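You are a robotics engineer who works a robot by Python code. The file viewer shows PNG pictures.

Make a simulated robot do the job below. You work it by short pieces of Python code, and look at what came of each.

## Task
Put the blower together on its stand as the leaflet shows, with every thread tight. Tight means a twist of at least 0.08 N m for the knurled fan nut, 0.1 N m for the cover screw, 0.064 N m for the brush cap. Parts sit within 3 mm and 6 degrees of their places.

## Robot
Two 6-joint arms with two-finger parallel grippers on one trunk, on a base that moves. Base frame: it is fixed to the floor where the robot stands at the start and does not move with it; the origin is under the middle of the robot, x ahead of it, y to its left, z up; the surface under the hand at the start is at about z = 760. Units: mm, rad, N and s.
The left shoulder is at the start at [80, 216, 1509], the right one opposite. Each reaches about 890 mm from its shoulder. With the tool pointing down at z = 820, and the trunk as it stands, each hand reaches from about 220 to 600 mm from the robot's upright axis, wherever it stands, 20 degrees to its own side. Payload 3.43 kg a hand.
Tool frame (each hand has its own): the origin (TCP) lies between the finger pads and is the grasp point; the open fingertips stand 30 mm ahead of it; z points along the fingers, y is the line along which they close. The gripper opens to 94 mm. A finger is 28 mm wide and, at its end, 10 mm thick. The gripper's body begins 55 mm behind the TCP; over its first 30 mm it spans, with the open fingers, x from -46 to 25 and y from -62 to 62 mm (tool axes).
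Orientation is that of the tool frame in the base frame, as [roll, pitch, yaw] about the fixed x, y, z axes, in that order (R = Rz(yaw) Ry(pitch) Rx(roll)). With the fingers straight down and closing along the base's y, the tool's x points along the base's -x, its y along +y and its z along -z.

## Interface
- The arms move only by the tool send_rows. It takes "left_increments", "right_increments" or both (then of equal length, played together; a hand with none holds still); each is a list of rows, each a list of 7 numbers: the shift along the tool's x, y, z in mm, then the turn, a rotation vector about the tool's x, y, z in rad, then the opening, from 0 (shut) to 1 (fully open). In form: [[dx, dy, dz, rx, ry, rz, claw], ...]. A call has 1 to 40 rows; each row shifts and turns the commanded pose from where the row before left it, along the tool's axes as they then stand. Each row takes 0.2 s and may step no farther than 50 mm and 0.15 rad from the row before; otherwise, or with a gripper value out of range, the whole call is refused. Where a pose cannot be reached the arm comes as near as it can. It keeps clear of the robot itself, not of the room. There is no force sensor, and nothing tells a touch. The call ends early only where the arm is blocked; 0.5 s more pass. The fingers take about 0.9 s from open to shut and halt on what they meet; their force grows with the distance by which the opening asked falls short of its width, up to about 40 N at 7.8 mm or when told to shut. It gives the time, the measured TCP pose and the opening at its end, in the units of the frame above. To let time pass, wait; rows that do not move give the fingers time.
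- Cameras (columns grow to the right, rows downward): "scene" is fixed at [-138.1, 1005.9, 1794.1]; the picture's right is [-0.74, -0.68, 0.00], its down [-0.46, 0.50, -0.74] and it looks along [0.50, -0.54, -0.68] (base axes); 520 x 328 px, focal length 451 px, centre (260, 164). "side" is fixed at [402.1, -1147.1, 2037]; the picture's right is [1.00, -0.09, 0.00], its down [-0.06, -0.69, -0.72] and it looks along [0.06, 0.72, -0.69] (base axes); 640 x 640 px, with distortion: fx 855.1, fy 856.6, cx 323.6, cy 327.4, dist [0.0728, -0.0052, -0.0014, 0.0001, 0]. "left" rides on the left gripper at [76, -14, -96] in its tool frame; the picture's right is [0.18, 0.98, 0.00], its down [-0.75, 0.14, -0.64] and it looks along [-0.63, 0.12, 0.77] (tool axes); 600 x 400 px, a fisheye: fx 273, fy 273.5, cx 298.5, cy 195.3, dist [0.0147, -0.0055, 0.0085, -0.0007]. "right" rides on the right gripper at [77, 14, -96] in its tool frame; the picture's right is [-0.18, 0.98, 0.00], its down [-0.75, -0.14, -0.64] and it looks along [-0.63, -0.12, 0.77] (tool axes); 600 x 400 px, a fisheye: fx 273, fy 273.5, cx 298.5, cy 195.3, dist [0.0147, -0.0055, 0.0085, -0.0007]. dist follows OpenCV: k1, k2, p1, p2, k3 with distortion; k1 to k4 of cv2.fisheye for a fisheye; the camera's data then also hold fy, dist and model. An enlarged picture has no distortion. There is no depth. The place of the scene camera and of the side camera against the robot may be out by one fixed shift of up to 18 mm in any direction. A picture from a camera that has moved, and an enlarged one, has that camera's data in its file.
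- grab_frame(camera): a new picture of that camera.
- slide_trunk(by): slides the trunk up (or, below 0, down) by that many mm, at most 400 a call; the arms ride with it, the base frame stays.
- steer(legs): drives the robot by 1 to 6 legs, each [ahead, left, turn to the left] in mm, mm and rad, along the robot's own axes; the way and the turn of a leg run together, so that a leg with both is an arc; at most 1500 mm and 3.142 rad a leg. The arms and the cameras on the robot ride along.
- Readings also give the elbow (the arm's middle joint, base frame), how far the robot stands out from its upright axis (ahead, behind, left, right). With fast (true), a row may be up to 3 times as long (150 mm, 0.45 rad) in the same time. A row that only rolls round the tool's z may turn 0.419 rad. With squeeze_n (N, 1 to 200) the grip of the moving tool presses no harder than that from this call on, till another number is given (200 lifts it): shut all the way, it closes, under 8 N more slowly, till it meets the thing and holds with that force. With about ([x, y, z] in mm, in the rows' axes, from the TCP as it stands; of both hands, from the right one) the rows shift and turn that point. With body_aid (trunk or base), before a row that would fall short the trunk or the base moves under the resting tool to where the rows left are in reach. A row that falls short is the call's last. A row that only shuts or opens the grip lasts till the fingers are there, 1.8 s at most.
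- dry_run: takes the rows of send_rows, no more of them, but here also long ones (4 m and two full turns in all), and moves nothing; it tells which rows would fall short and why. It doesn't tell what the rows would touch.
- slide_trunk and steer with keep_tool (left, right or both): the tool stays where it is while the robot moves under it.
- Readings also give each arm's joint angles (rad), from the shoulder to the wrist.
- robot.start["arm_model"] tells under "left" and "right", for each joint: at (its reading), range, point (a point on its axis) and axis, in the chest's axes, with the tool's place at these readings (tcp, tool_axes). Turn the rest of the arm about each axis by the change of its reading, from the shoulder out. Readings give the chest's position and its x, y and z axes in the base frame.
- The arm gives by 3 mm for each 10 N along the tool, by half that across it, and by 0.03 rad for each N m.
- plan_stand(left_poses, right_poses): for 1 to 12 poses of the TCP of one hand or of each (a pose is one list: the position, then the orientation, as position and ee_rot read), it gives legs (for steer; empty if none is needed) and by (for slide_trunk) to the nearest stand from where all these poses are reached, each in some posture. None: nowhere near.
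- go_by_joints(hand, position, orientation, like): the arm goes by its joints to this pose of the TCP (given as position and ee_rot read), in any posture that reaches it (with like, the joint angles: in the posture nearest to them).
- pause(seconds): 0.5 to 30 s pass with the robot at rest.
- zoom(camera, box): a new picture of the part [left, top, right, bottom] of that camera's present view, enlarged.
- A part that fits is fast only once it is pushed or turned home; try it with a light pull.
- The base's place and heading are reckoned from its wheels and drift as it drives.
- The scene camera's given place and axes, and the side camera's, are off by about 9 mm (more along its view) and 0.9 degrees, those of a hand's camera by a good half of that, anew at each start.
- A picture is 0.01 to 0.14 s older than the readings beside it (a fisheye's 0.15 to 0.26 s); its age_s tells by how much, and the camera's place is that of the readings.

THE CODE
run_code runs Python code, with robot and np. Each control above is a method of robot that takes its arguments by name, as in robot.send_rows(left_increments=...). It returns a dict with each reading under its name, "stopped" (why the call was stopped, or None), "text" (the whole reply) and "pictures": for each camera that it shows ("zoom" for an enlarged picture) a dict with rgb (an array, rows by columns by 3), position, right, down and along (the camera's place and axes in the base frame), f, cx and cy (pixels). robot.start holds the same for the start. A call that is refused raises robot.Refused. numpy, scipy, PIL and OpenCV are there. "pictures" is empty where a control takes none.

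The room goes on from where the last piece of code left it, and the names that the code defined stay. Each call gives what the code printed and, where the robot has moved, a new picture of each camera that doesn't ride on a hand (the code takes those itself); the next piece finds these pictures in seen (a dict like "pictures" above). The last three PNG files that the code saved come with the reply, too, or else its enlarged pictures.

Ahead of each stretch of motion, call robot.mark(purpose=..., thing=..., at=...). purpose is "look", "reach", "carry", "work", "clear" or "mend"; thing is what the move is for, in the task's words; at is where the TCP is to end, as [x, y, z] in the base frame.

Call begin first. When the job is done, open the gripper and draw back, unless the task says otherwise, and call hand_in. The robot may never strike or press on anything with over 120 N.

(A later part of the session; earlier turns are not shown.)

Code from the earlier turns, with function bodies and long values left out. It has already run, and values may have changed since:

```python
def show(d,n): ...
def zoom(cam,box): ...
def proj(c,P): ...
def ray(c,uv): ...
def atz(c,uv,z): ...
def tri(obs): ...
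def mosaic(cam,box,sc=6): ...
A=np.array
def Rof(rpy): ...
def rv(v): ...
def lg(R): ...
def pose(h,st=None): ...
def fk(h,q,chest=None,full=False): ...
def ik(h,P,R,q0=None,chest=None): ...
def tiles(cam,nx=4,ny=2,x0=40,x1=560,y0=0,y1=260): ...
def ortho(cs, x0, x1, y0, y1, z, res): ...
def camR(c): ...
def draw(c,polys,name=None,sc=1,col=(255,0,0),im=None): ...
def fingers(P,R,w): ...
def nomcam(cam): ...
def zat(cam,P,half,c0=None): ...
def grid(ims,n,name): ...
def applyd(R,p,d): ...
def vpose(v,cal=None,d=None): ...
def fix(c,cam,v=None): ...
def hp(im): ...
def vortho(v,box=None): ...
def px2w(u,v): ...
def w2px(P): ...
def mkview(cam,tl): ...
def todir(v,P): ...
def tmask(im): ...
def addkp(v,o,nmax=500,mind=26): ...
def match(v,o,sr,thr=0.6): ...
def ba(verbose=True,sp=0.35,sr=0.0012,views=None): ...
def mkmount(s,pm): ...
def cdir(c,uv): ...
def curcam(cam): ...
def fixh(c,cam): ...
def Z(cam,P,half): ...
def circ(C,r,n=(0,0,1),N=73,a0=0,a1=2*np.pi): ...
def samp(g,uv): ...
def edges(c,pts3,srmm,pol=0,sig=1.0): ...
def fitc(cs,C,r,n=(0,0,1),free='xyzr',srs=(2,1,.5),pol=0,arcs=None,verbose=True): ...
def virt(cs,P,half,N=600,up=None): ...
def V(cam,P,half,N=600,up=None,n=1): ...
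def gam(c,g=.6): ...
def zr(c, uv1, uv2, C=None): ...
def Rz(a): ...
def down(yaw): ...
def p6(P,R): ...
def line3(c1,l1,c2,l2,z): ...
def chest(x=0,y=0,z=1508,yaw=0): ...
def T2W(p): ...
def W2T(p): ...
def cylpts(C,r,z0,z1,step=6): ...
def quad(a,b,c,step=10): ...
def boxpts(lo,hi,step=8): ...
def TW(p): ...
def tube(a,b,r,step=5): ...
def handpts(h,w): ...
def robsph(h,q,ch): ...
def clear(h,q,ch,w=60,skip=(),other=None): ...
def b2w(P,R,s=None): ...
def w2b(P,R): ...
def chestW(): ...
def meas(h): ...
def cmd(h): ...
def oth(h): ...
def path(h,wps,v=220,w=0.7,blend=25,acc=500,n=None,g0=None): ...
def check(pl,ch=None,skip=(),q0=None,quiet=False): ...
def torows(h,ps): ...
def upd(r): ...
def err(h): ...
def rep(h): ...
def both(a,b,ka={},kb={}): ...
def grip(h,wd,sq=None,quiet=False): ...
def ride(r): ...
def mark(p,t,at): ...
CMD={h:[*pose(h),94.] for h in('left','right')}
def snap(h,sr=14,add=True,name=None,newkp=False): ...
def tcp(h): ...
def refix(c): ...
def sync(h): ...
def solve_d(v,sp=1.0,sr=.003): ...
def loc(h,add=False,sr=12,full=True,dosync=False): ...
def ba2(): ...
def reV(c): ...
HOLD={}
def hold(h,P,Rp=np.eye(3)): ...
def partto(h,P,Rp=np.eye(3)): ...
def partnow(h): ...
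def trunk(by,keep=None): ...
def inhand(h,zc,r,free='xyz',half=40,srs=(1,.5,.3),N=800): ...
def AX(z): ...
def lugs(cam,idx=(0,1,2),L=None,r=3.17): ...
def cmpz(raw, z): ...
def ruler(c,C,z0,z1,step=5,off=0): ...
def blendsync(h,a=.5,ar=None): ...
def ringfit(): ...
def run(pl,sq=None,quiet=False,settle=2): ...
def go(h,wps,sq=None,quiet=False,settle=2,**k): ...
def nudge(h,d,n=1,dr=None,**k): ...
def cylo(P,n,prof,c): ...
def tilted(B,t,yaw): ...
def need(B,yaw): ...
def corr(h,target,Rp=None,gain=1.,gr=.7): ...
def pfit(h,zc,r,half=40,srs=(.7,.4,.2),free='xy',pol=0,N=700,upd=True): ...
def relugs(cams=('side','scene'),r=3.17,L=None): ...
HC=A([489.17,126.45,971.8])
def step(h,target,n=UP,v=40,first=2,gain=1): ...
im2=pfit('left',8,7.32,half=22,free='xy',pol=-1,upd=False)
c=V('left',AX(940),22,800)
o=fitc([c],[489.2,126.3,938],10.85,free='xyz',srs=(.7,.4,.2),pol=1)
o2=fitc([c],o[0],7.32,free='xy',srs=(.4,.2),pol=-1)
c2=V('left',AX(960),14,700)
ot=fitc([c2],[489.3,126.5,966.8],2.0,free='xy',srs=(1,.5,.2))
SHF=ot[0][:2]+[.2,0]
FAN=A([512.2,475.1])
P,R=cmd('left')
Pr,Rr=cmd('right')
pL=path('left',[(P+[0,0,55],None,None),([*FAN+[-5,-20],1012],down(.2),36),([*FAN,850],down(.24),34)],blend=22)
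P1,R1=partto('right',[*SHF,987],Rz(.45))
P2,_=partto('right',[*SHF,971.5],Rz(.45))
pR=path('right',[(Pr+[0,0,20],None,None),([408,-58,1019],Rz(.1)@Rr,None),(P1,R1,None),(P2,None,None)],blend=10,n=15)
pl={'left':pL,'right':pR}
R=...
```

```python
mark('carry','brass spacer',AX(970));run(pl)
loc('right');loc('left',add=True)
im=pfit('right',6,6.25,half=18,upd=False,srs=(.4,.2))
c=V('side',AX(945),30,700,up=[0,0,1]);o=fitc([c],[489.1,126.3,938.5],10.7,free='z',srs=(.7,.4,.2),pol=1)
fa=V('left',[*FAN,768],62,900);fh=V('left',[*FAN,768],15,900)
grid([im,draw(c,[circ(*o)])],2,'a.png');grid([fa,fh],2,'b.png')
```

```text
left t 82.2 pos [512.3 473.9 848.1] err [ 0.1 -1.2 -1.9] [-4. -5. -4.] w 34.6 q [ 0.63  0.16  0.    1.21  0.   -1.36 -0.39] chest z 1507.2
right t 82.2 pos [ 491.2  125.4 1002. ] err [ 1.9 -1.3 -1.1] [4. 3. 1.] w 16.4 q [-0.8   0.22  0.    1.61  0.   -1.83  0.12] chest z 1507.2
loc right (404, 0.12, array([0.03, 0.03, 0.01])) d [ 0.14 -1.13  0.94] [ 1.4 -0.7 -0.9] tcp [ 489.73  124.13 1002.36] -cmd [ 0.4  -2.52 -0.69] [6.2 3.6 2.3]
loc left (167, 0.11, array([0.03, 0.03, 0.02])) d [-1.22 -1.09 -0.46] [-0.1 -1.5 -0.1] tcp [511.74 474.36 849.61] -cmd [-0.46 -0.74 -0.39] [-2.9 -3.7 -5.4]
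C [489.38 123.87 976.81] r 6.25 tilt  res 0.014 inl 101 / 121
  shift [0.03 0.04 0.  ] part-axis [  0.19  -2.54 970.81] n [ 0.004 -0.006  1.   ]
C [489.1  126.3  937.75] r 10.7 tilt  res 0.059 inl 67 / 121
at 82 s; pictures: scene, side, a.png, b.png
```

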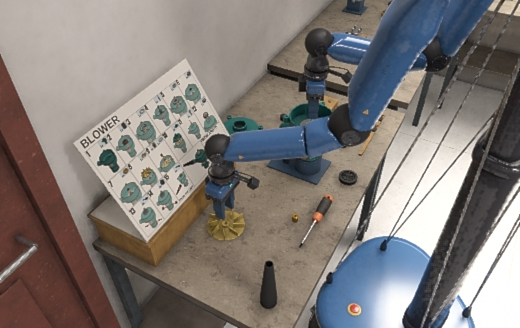

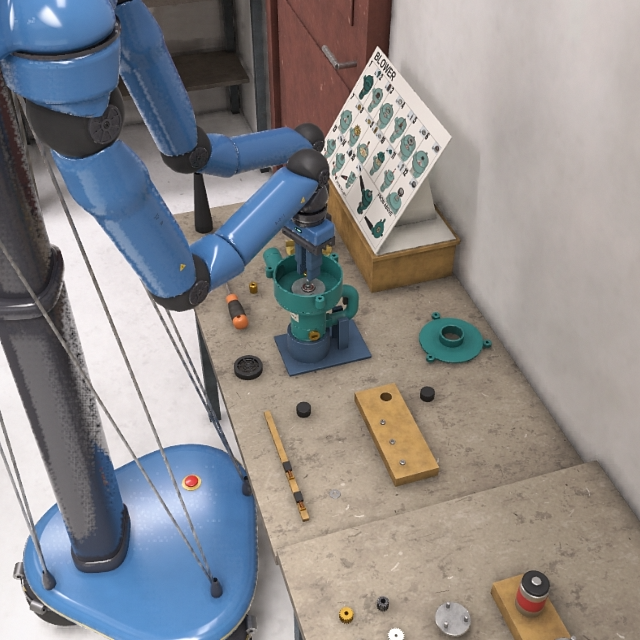

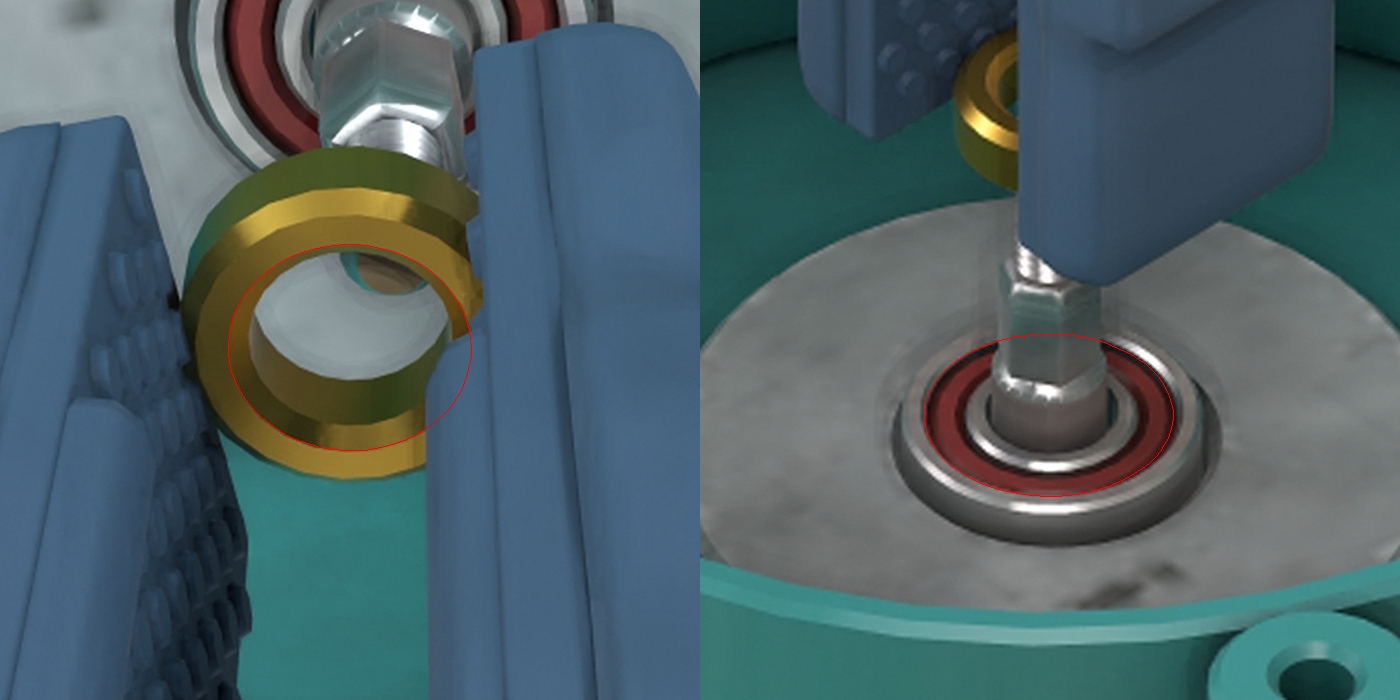

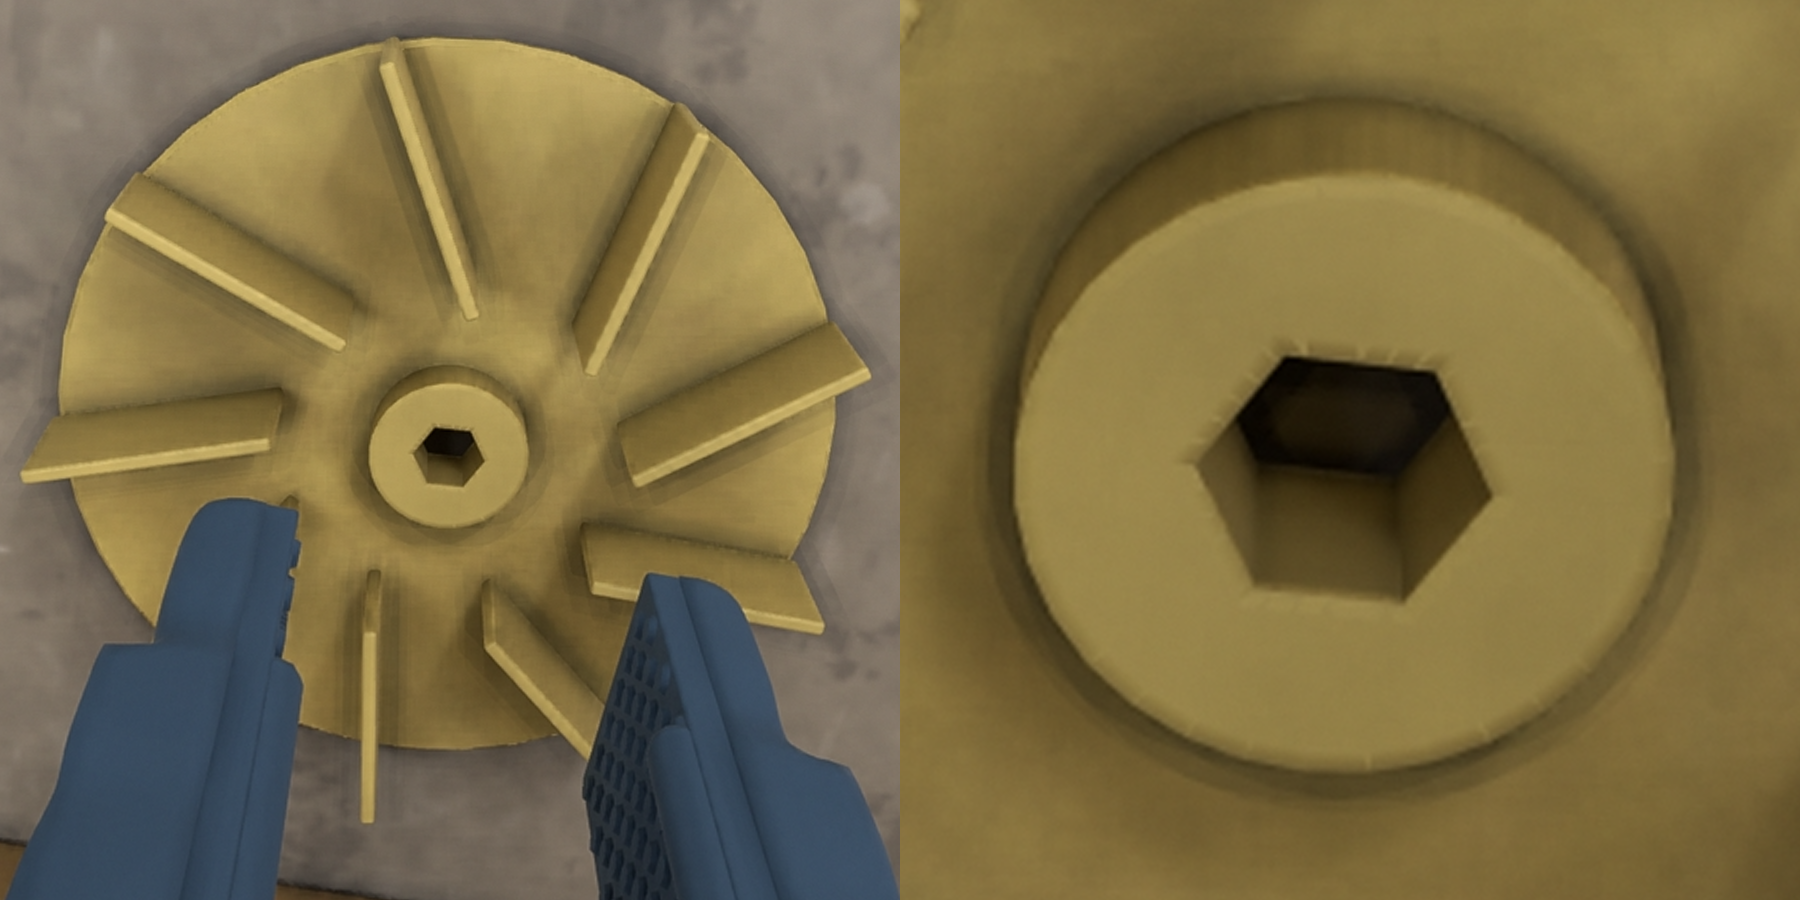

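```python
SHF=A([489.1,126.25])
step('right',[*SHF,948],v=30,first=.7)
loc('right');im=pfit('right',6,6.25,half=18,upd=False,srs=(.4,.2))
c2=V('right',AX(960),14,700);ot=fitc([c2],[*SHF,966.8],2.0,free='xy',srs=(1,.5,.2))
e=partnow('right')[0]-[*SHF,0];P,R=cmd('right');g=CMD['right'][2];Q=P-[e[0]*.8,e[1]*.8,0];dz=e[2]-938.3
run({'right':[(Q-[0,0,z_],R,g) for z_ in(.5,2,4,6.5,dz-1,dz)]})
loc('right');im2=pfit('right',6,6.25,half=18,upd=False,srs=(.4,.2));grid([im,im2],2,'a.png')
```

```text
right t 83.7 pos [490.8 127.4 981.3] err [ 1.8 -1.8  1.1] [ 1. -1.  1.] w 16.4 q [-0.81  0.22  0.    1.54 -0.   -1.76  0.12] chest z 1507.2
loc right (340, 0.15, array([0.03, 0.03, 0.01])) d [-0.57  0.17  0.7 ] [-0.2  0.2 -0.7] tcp [490.35 127.77 980.6 ] -cmd [ 1.32 -1.4   0.35] [2.5 1.  1.8]
C [490.11 127.3  955.05] r 6.25 tilt  res 0.013 inl 66 / 121
  shift [0.02 0.03 0.  ] part-axis [  0.95   0.84 949.05] n [-0.002  0.002  1.   ]
C [489.43 126.66 966.8 ] r 2.0 tilt  res 0.026 inl 121 / 121
right t 85.4 pos [489.7 126.9 969.9] err [ 1.5 -1.5  0.4] [ 1. -1.  1.] w 16.4 q [-0.82  0.22  0.    1.51 -0.   -1.73  0.12] chest z 1507.1
loc right (300, 0.16, array([0.02, 0.03, 0.01])) d [ 0.19 -1.25  0.31] [-1.1  0.  -0.7] tcp [489.37 127.53 970.42] -cmd [ 1.14 -0.83  0.92] [2.6 1.1 1.7]
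C [489.12 127.06 944.87] r 6.25 tilt  res 0.017 inl 82 / 121
  shift [0.01 0.03 0.  ] part-axis [ -0.04   0.6  938.87] n [-0.001  0.002  1.   ]
at 85 s; pictures: scene, side, a.png
```

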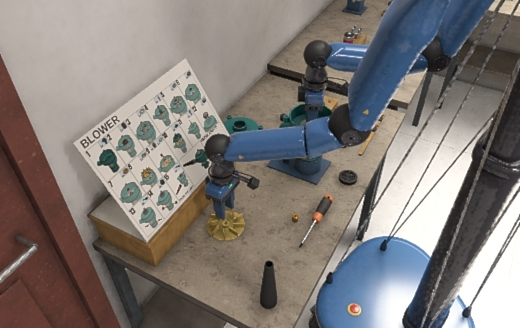

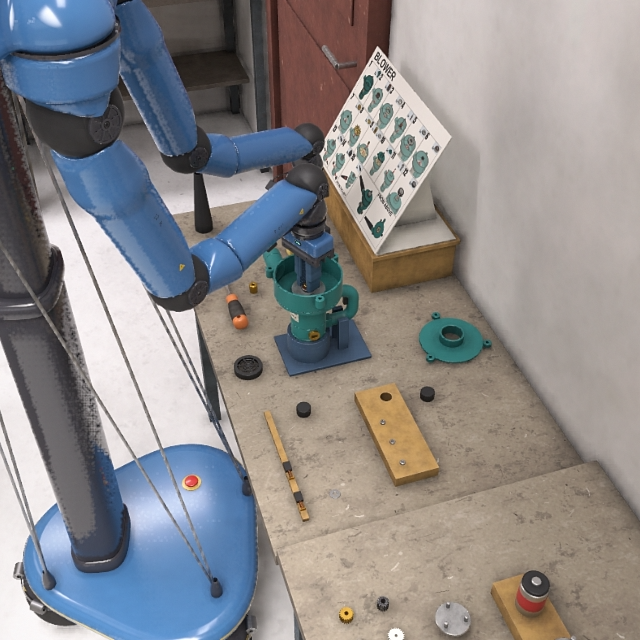

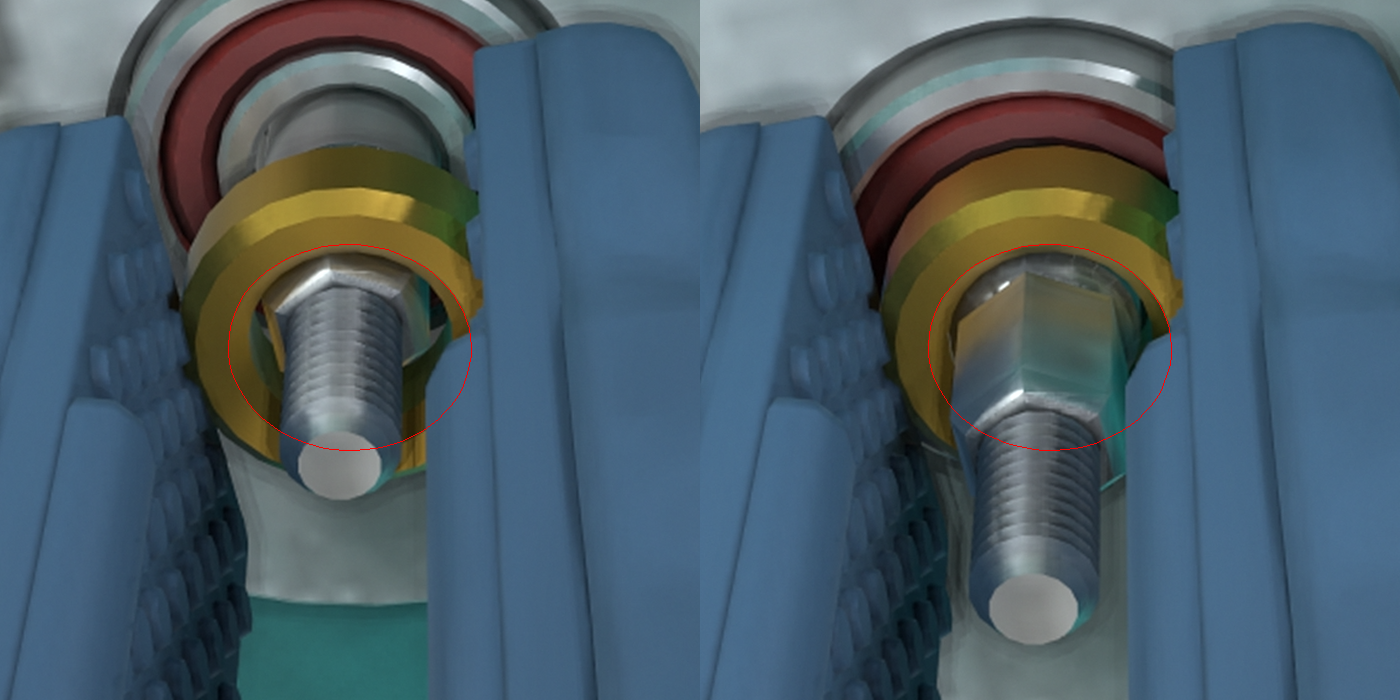

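```python
P,R=cmd('right');mark('clear','brass spacer',P)
run({'right':[(P,R,17),(P,R,24),(P+[0,0,1],R,30)]});loc('right')
hx=V('right',AX(952),14,900)
oh=fitc([fh],[*FAN,769],10.9,free='xyr',srs=(1,.5,.2),arcs=[(0,360)])
fs=V('side',[*FAN,768],62,900,up=[0,0,1]);fsc=V('scene',[*FAN,768],62,900,up=[0,0,1])
for zb in(761,762,763):
    B=atz(fa,(679,104),zb);d=ray(fa,(703,135));t=np.linalg.norm((B-fa['position'])[:2])/np.linalg.norm(d[:2]);print(zb,fa['position'][2]+t*d[2],np.linalg.norm(B[:2]-oh[0][:2]))
grid([hx,draw(fh,[circ(*oh)]),fs,fsc],2,'a.png')
```

```text
right t 86.6 pos [489.7 126.6 970.2] err [ 1.5 -1.8 -0.3] [ 2. -0.  1.] w 29.8 q [-0.81  0.22  0.    1.51 -0.   -1.73  0.12] chest z 1507.1
loc right (320, 0.15, array([0.02, 0.03, 0.01])) d [ 0.17 -1.32  0.21] [-0.9 -0.1 -0.7] tcp [489.29 127.24 970.66] -cmd [ 1.06 -1.12  0.16] [2.5 1.7 1.7]
C [512.88 475.2  769.  ] r 10.97 tilt  res 0.022 inl 120 / 121
761 778.7766835653727 55.199000013046245
762 779.6817865625499 55.28566596518983
763 780.586889559727 55.373488614661234
at 87 s; pictures: scene, side, a.png
```

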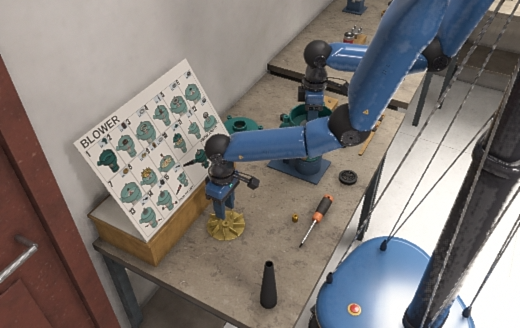

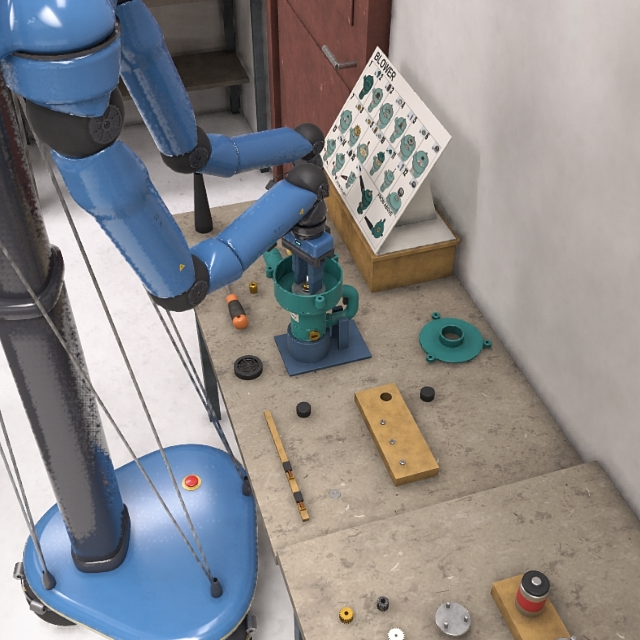

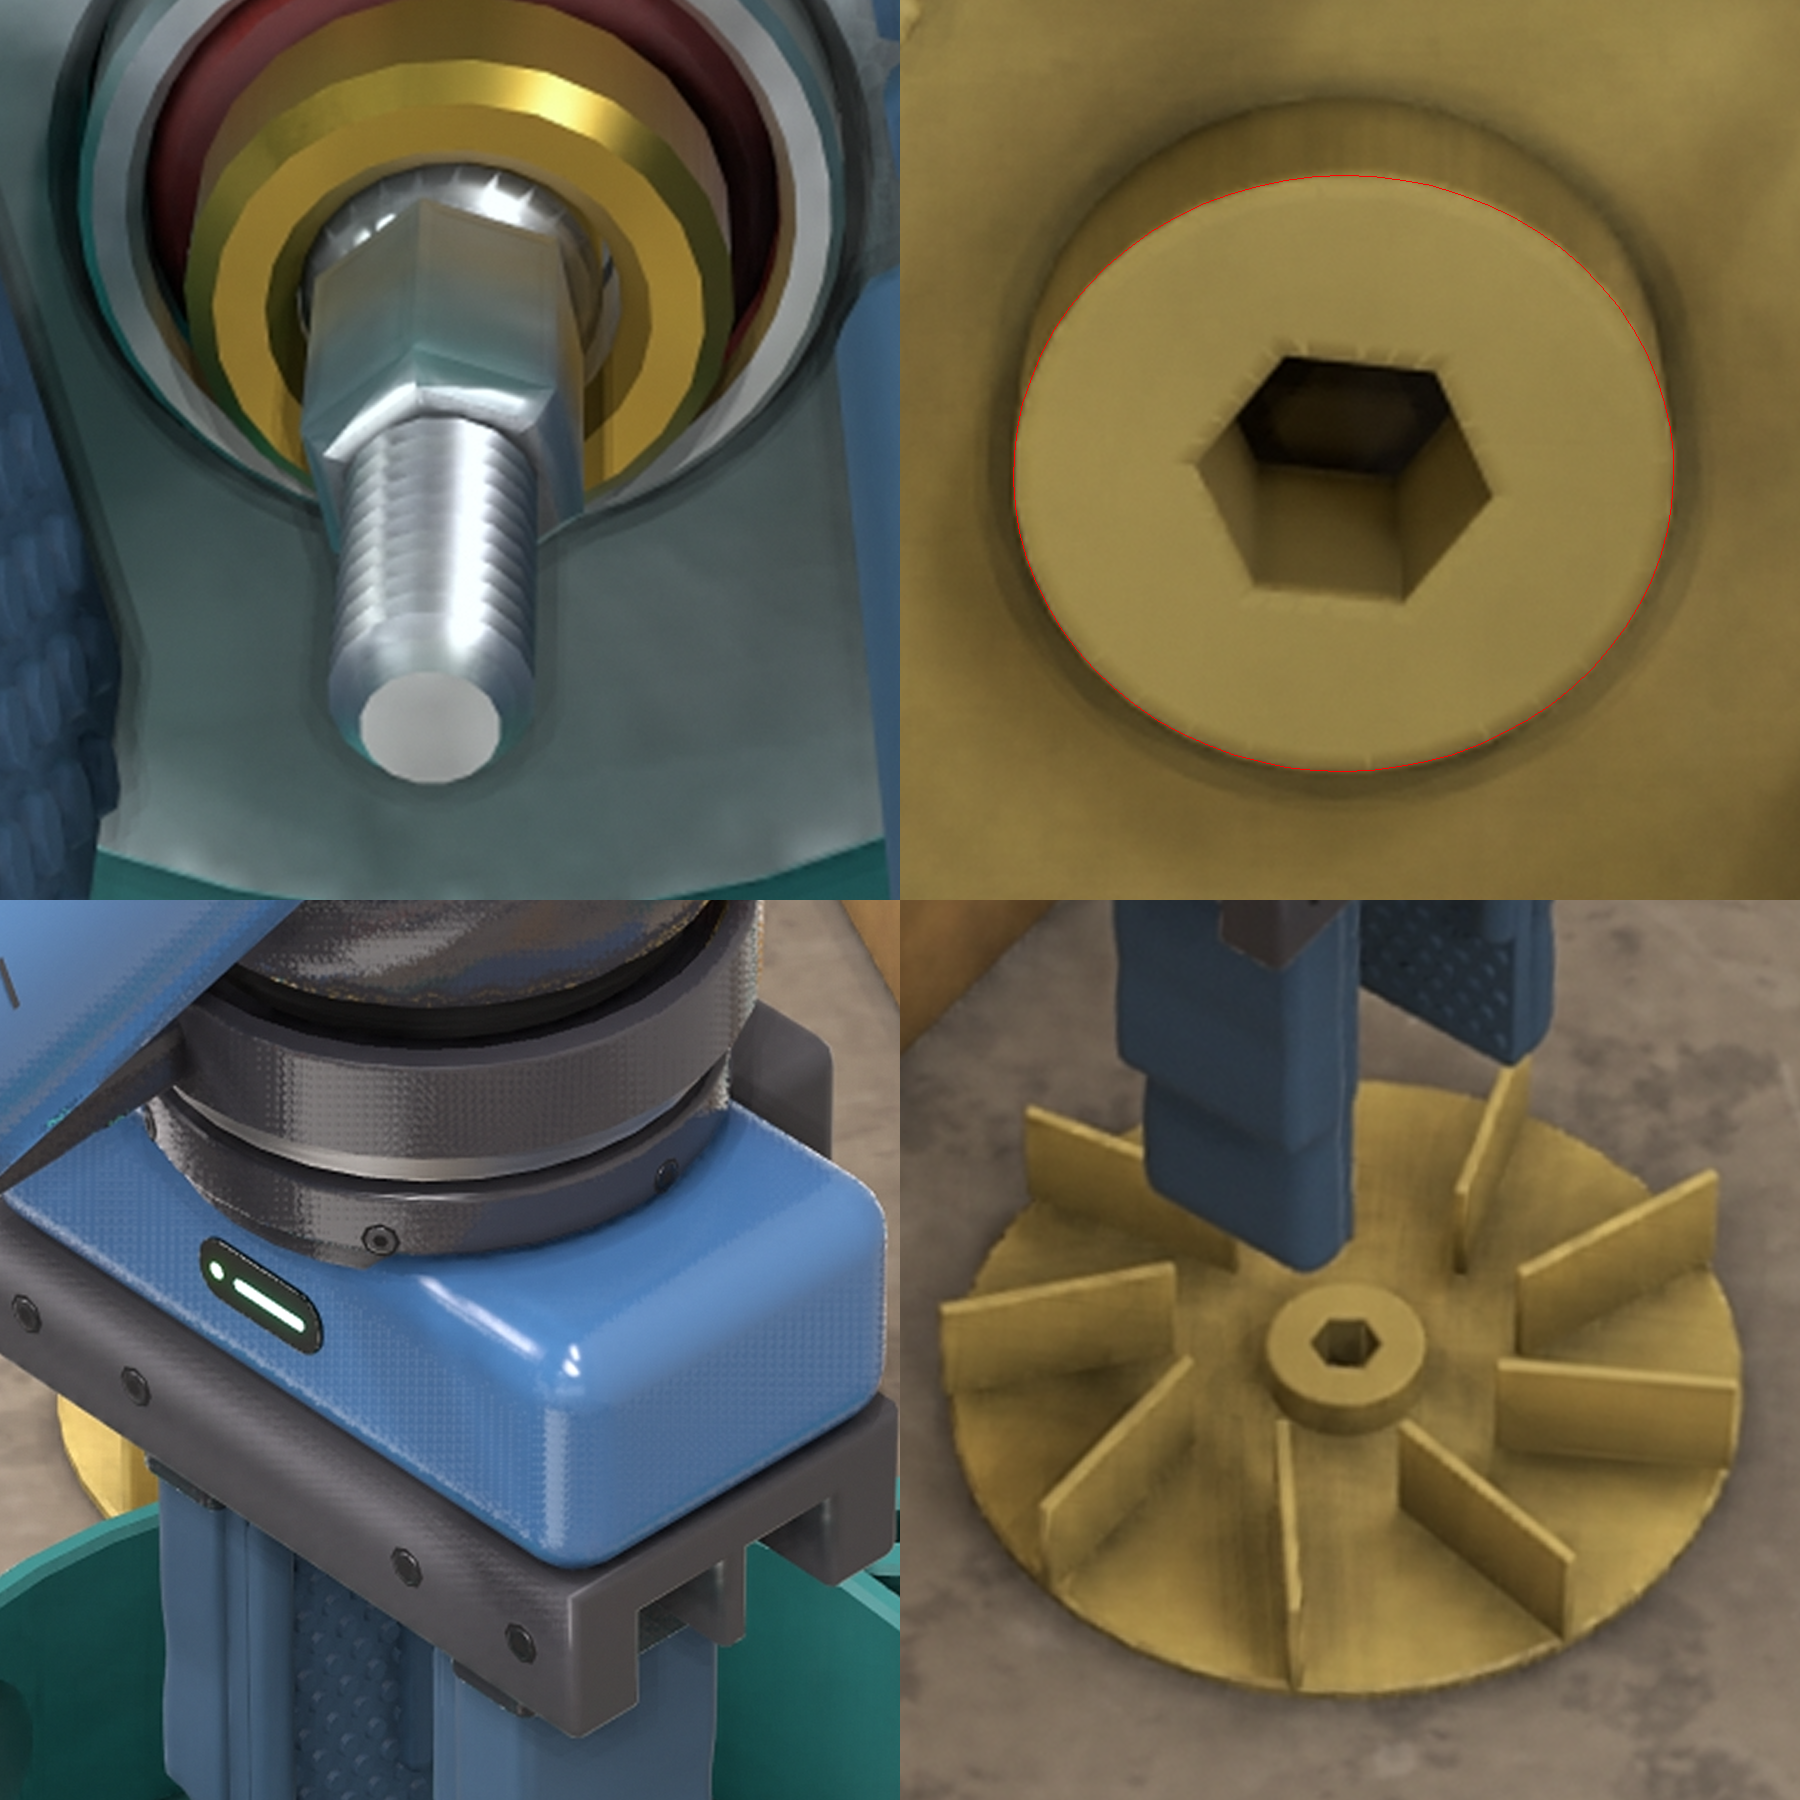

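```python
oh=fitc([fh,fsc],oh[0],10.97,srs=(.5,.3,.2));FAN=oh[0][:2].copy();zh=oh[0][2]
Hx=A([atz(fh,p,zh-.2) for p in((388,357),(537,372),(593,496),(504,604),(353,589),(295,463))]);c0=Hx.mean(0)
ang=lambda v:np.degrees(np.arctan2(v[1],v[0]))
print(c0,[round(np.linalg.norm(p-c0),2) for p in Hx],[round(ang(p-c0)%60,1) for p in Hx]);FANHEX=np.mean([ang(p-c0)%60 for p in Hx])
ot=fitc([hx],[*SHF,966.8],2.0,free='xy',srs=(1,.5,.2))
Sx=A([atz(hx,p,953.7) for p in((303,434),(411,349),(555,386),(584,512))]);print([(round(np.linalg.norm((p-ot[0])[:2]),2),round(ang(p-ot[0])%60,1)) for p in Sx],[round((ang(b-a))%60,1) for a,b in zip(Sx[:-1],Sx[1:])])
Sx=A([atz(hx,p,944.8) for p in((420,199),(556,237))]);print(ang(Sx[1]-Sx[0])%60,np.linalg.norm(Sx[1]-Sx[0]))
inn=[atz(fa,p,779.7)-oh[0] for p in((473,319),(592,373),(640,484),(596,589),(490,645),(370,633),(268,443),(343,347))]
out=[atz(fa,p,779.7)-oh[0] for p in((387,65),(703,135),(869,373),(822,626),(368,820),(25,476),(109,213))]
print([(round(np.hypot(*p[:2]),1),round(ang(p)%40,1),round(ang(p))) for p in inn]);print([(round(np.hypot(*p[:2]),1),round(ang(p)%40,1),round(ang(p))) for p in out])
# finger thickness profile from the side camera
P,R=tcp('right');c=V('side',P+R@[0,0,10],40,900,up=[0,0,1]);draw(c,fingers(P,R,29.8)+[A([[14,s*(14.9+t),14] for t in(0,5,10,15)]+[[14,s*29.9,-20]])@R.T+P for s in(-1,1)],'a.png')
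```

```text
C [512.96 475.25 768.77] r 10.97 tilt  res 0.043 inl 224 / 242
[513.068 475.337 768.57 ] [np.float64(4.91), np.float64(5.0), np.float64(4.97), np.float64(5.01), np.float64(5.07), np.float64(5.03)] [np.float64(47.7), np.float64(47.7), np.float64(48.5), np.float64(48.5), np.float64(47.5), np.float64(47.4)]
C [488.87 126.09 966.8 ] r 2.0 tilt  res 0.024 inl 120 / 121
[(np.float64(4.42), np.float64(41.6)), (np.float64(4.42), np.float64(39.6)), (np.float64(4.6), np.float64(39.2)), (np.float64(4.65), np.float64(37.9))] [np.float64(40.6), np.float64(41.2), np.float64(39.0)]
40.17623470060752 4.558238226475769
[(np.float64(24.3), np.float64(38.1), -162), (np.float64(24.7), np.float64(38.2), 158), (np.float64(25.0), np.float64(37.9), 118), (np.float64(24.7), np.float64(38.8), 79), (np.float64(24.2), np.float64(38.7), 39), (np.float64(24.0), np.float64(38.5), -2), (np.float64(24.3), np.float64(37.7), -82), (np.float64(24.3), np.float64(38.0), -122)]
[(np.float64(55.4), np.float64(12.5), -148), (np.float64(55.5), np.float64(12.7), 173), (np.float64(55.5), np.float64(12.7), 133), (np.float64(55.2), np.float64(13.1), 93), (np.float64(55.0), np.float64(12.7), 13), (np.float64(55.0), np.float64(12.3), -68), (np.float64(55.3), np.float64(12.3), -108)]
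at 87 s; pictures: a.png
```

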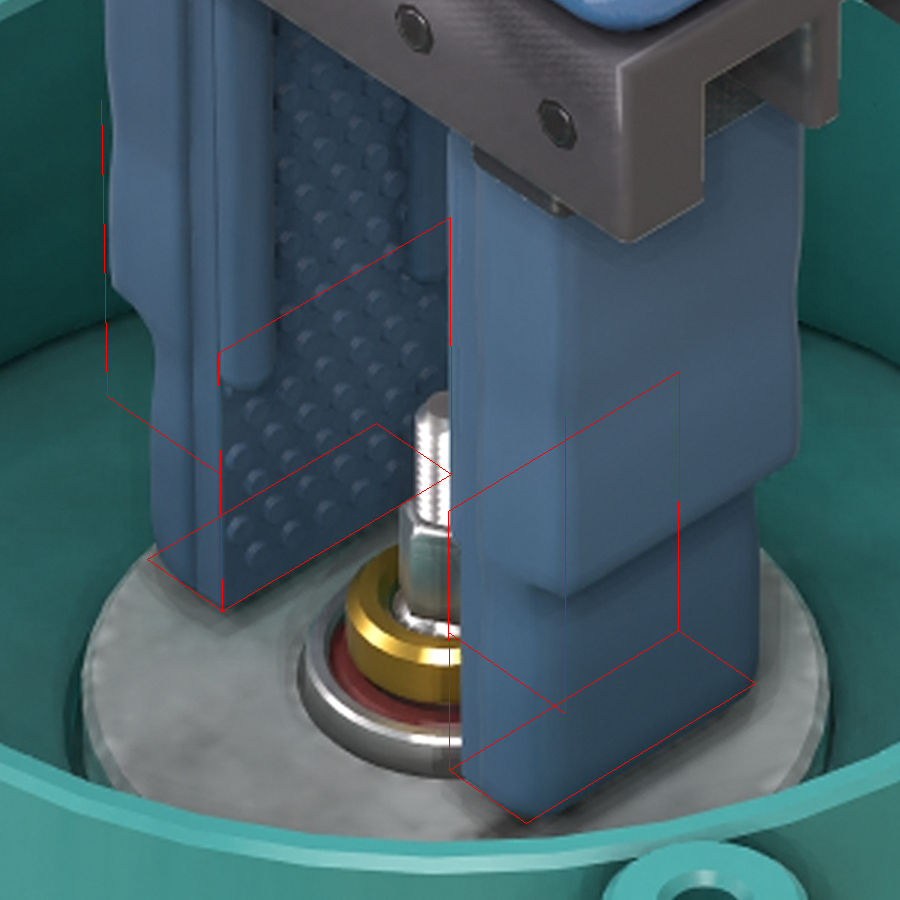

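```python
def pol(r,a): return A([r*np.cos(np.radians(a)),r*np.sin(np.radians(a)),0])
def blade(a):
    I=pol(24.3,a);O=pol(55.3,a+14.4);u=(O-I)/np.linalg.norm(O-I);return A([*FAN,0])+I+u*17.5,np.arctan2(u[1],u[0])
for a in(-121.8,-81.8,-41.8,78.2,118.2,158.2):
    P,y=blade(a);P[2]=797;q,e=ik('left',P,down(y),[.6,.1,0,1.2,0,-1.3,y-.6],chestW());print(a,round(y,2),round(e,1),q.round(2),{k:int(v) for k,v in clear('left',q,chestW(),9).items() if v<60})
WSH=A([512.0,-240.3]);cs=[V(c,[*WSH,760],14,600,up=[0,0,1]) for c in('side','scene')];grid(cs,2,'a.png')
```

```text
-121.8 -1.69 0.0 [ 0.56  0.13  0.    1.07  0.   -1.2  -2.25] {'leaflet': 36, 'table': 7}
-81.8 -0.99 0.0 [ 0.52  0.2   0.    0.97  0.   -1.17 -1.51] {'leaflet': 6, 'table': 7}
-41.8 -0.29 0.0 [ 0.53  0.31  0.    0.81  0.   -1.12 -0.82] {'leaflet': 2, 'table': 7}
78.2 1.8 0.0 [ 0.7   0.34  0.    0.76  0.   -1.1   1.1 ] {'leaflet': 8, 'table': 7}
118.2 2.5 0.0 [ 0.73  0.24  0.    0.91  0.   -1.15  1.78] {'leaflet': 24, 'table': 7}
158.2 -3.08 100.6 [ 0.43  0.19  0.    0.83 -0.43 -1.01 -3.  ] {'leaflet': 2, 'table': -24}
at 87 s; pictures: a.png
```

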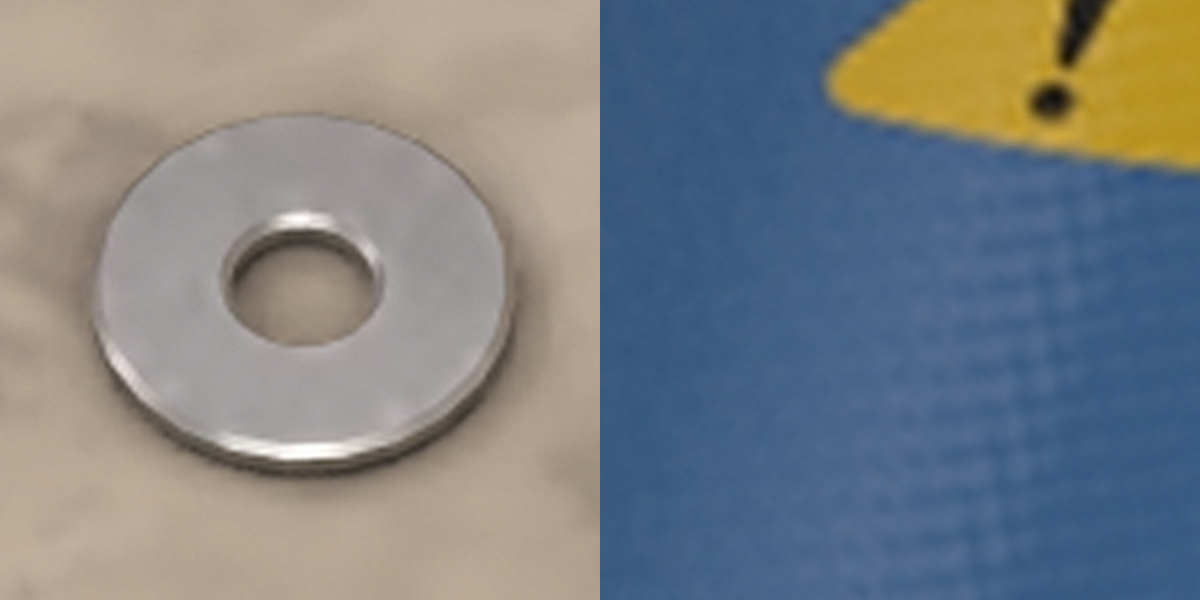

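```python
Pb,yb=blade(-121.8);blendsync('left',.6);blendsync('right',.5)
P,R=cmd('right')
pR=path('right',[(P+[0,0,52],None,None),([505,-150,1012],down(.3),32),([*WSH,900],down(.24),32),([*WSH,825],None,32)],blend=22,n=16)
pL=path('left',[([*Pb[:2],822],down(yb),9)],n=16)
pl={'left':pL,'right':pR};q,e=check(pl)
if e<.5:
    mark('reach','fan',[*Pb[:2],797]);run(pl);loc('left',add=True);loc('right',add=True)
    c=V('left',[*Pb[:2],775],40,800);P,R=tcp('left');P2=P.copy();P2[2]=779.7+30
    I=A([*FAN,779.7])+pol(24.3,-121.8);O=A([*FAN,779.7])+pol(55.3,-107.4)
    w=V('right',[*WSH,760],14,800);ow=fitc([w,cs[0]],[*WSH,760.6],9.6,srs=(1,.5,.2))
    grid([draw(c,[A([I,O])]+fingers(P2,R,9)),draw(w,[circ(*ow)])],2,'a.png')
```

```text
left rows 16 ikerr (0.0, 15) margin (0.64, 5) dq 0.14 q [ 0.56  0.09  0.    1.2   0.   -1.29 -2.25] {'leaflet': (36, 7), 'table': (32, 15)}
right rows 16 ikerr (0.0, 15) margin (0.08, 5) dq 0.14 q [ 0.16 -0.03  0.    1.35  0.   -1.32 -0.4 ] {'housing': (16, 4), 'shaft': (8, 0), 'table': (35, 15)}
left t 90.3 pos [498.6 437.9 820.2] err [ 0.4  0.6 -1.8] [2. 0. 4.] w 9.5 q [ 0.56  0.09  0.    1.2  -0.   -1.29 -2.24] chest z 1507.1
right t 90.3 pos [ 510.8 -240.6  823.5] err [-1.2 -0.3 -1.5] [2. 0. 0.] w 31.8 q [ 0.16 -0.03  0.    1.35  0.   -1.32 -0.4 ] chest z 1507.1
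loc left (99, 0.1, array([0.04, 0.05, 0.04])) d [0.83 0.49 0.47] [-0.8 -0.7 -3.2] tcp [498.73 438.29 822.27] -cmd [0.59 1.08 0.27] [2.9 1.3 4.4]
loc right (137, 0.17, array([0.04, 0.04, 0.06])) d [-1.   -0.15  0.48] [-1.1  2.3 -0.3] tcp [ 510.25 -239.95  824.09] -cmd [-1.75  0.35 -0.91] [ 0.5  3.5 -3.7]
C [ 512.2  -239.83  760.24] r 9.85 tilt  res 0.047 inl 218 / 242
at 90 s; pictures: scene, side, a.png
```

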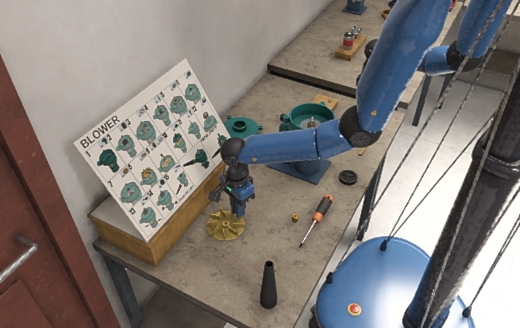

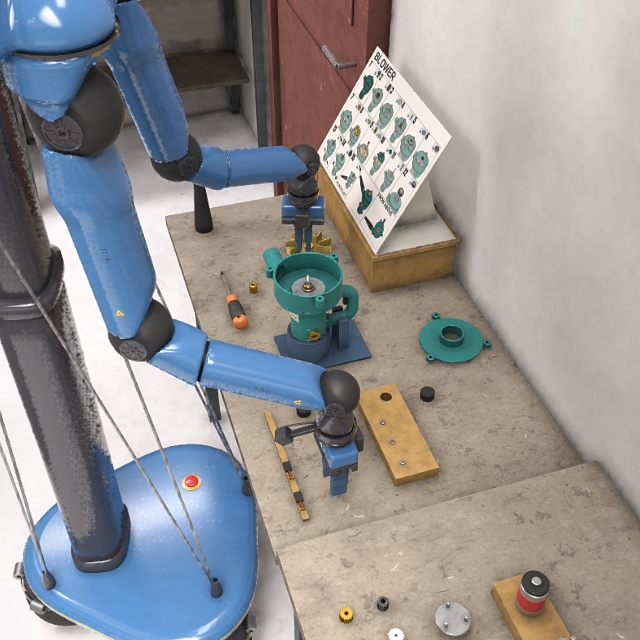

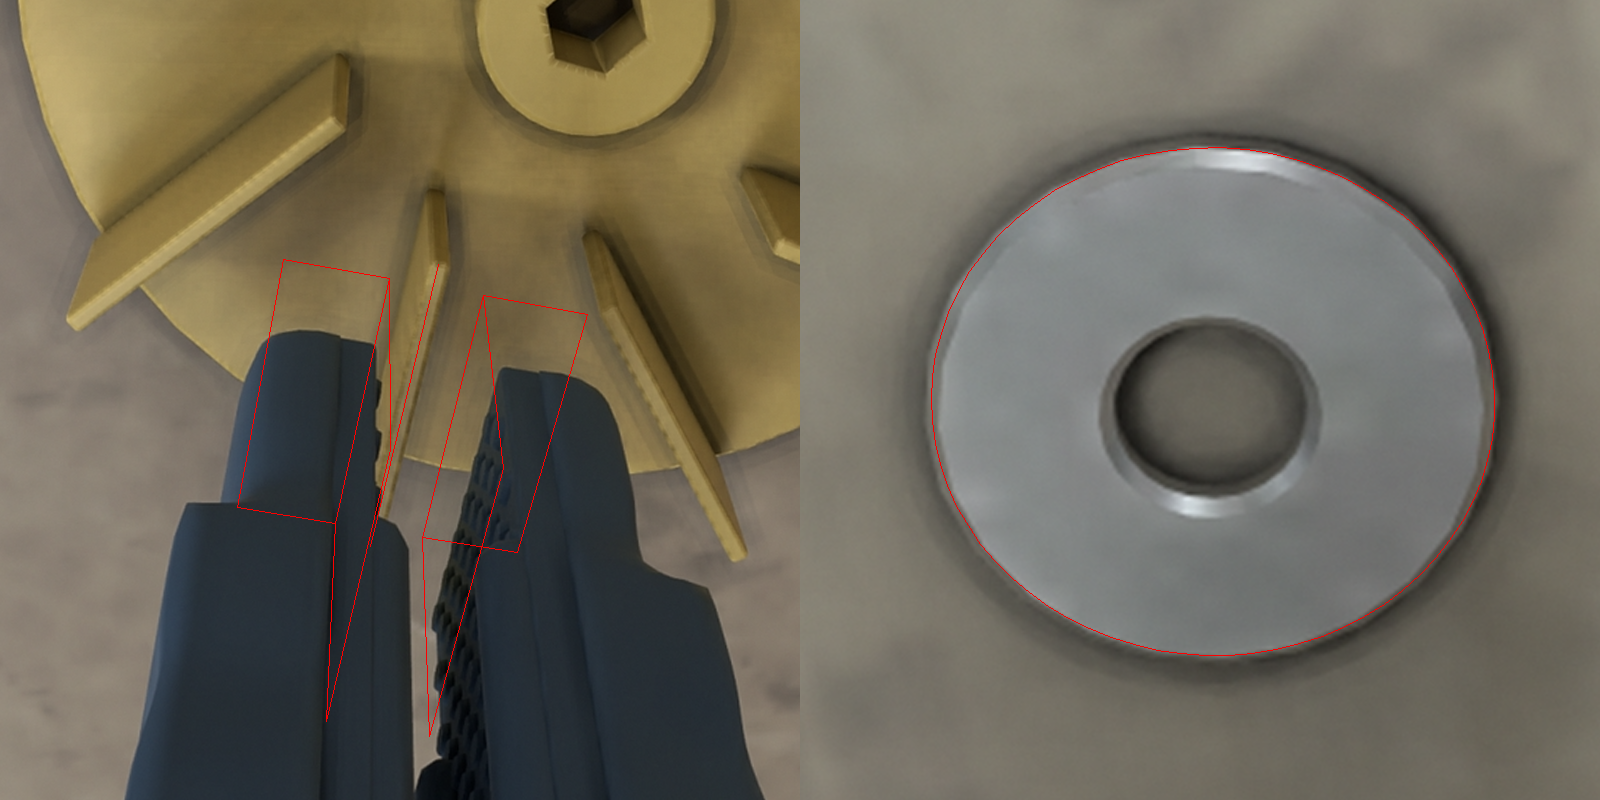

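```python
WSH=A([512.2,-239.83]);blendsync('left',.9,.6);blendsync('right',.8,.5)
pL=path('left',[([*Pb[:2],816],down(yb),9),([*Pb[:2],796.7],None,9)],v=40,blend=1);pR=path('right',[([*WSH,800],down(.24),27),([*WSH,789.2],None,26)],v=40,blend=1)
run({'left':pL,'right':pR});loc('left');loc('right')
grid([V('left',[*Pb[:2],775],50,800),V('right',[*WSH,760],25,800)],2,'a.png')
```

```text
left t 92.3 pos [498.  437.5 795. ] err [-0.2  0.2 -1.7] [ 1.  2. -4.] w 9.5 q [ 0.56  0.13  0.    1.06 -0.   -1.19 -2.25] chest z 1507.1
right t 92.3 pos [ 514.  -240.9  789.7] err [ 1.8 -1.   0.5] [-1. -0.  0.] w 26.0 q [ 0.16  0.02  0.    1.17  0.   -1.2  -0.4 ] chest z 1507.1
loc left (95, 0.13, array([0.03, 0.04, 0.04])) d [0.14 0.48 0.07] [0.9 1.1 2.7] tcp [498.48 437.41 795.94] -cmd [ 0.34  0.2  -0.76] [ 2.6  1.6 -2.8]
loc right (87, 0.15, array([0.04, 0.04, 0.06])) d [ 0.21 -0.28  0.19] [-2.   0.8  0.7] tcp [ 513.03 -240.2   790.14] -cmd [ 0.83 -0.37  0.94] [-1.8  1.5 -3.6]
at 92 s; pictures: scene, side, a.png
```

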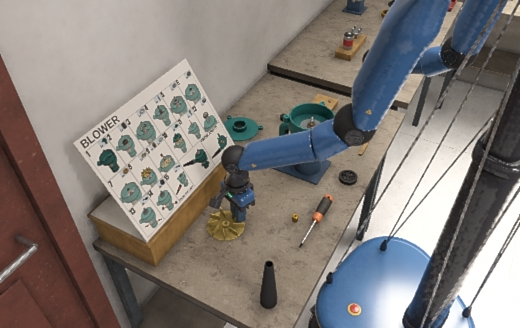

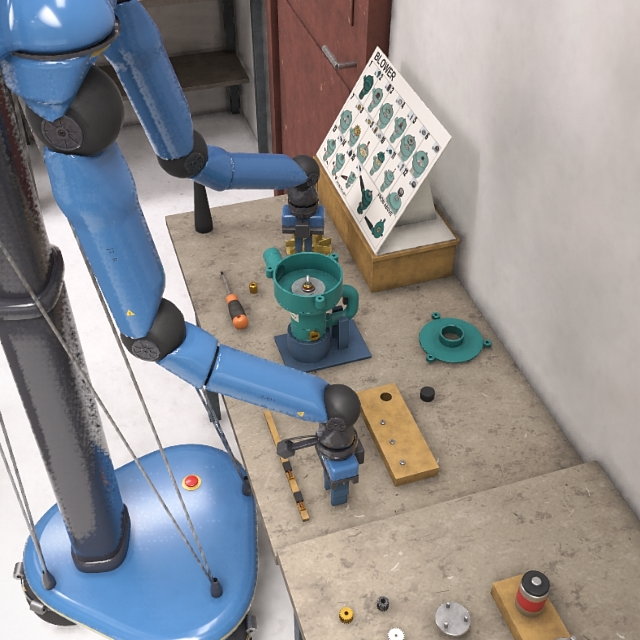

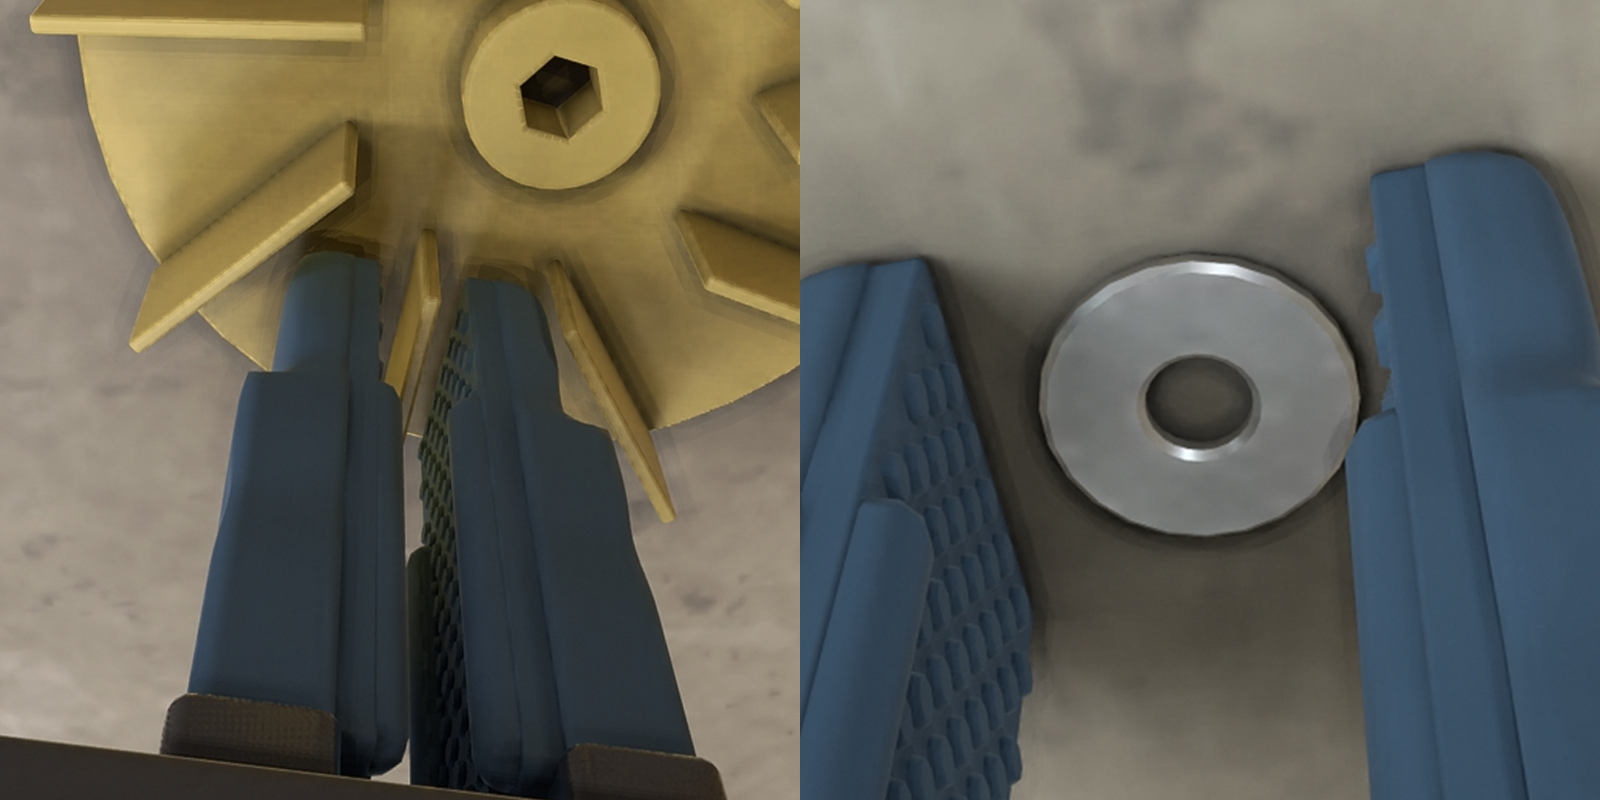

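```python
Pl,Rl=cmd('left');Pr,Rr=cmd('right');Pr=Pr+[0,0,-.6]
run({'left':[(Pl,Rl,5),(Pl,Rl,0),(Pl,Rl,0),(Pl,Rl,0)],'right':[(Pr,Rr,22),(Pr,Rr,18),(Pr,Rr,14.5),(Pr,Rr,14.5)]},settle=3)
loc('left');loc('right')
fh=V('left',[*FAN,768.8],15,800);oh=fitc([fh],[*FAN,768.77],10.97,free='xy',srs=(1.5,.5,.2))
w=V('right',[*WSH,760],16,800);ow=fitc([w],[*WSH,760.24],9.85,free='xy',srs=(1,.5,.2));ow2=fitc([w],[*ow[0][:2],760.6],3.8,free='zr',srs=(.4,.2))
grid([draw(fh,[circ(*oh)]),draw(w,[circ(*ow),circ(*ow2)])],2,'a.png')
```

```text
left t 94.9 pos [498.2 437.1 794.8] err [ 0.  -0.2 -1.9] [ 1.  2. -4.] w 0.9 q [ 0.56  0.13  0.    1.06 -0.   -1.19 -2.25] chest z 1507.1
right t 94.9 pos [ 514.2 -240.7  789.7] err [ 2.  -0.8  1.1] [-1. -0.  0.] w 18.4 q [ 0.16  0.02  0.    1.17  0.   -1.2  -0.4 ] chest z 1507.1
loc left (102, 0.12, array([0.04, 0.04, 0.04])) d [0.07 0.45 0.09] [1.7 1.4 2.6] tcp [498.64 437.01 795.72] -cmd [ 0.5  -0.21 -0.98] [ 2.6  1.5 -2.9]
loc right (95, 0.16, array([0.04, 0.04, 0.06])) d [ 0.2  -0.27  0.22] [-2.   0.8  0.8] tcp [ 513.23 -240.04  790.18] -cmd [ 1.03 -0.21  1.58] [-1.8  1.2 -3.1]
C [513.49 474.67 768.77] r 10.97 tilt  res 0.047 inl 118 / 121
C [ 510.79 -240.68  760.24] r 9.85 tilt  res 0.089 inl 48 / 121
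C [ 510.79 -240.68  760.35] r 3.62 tilt  res 0.087 inl 61 / 121
at 95 s; pictures: scene, side, a.png
```

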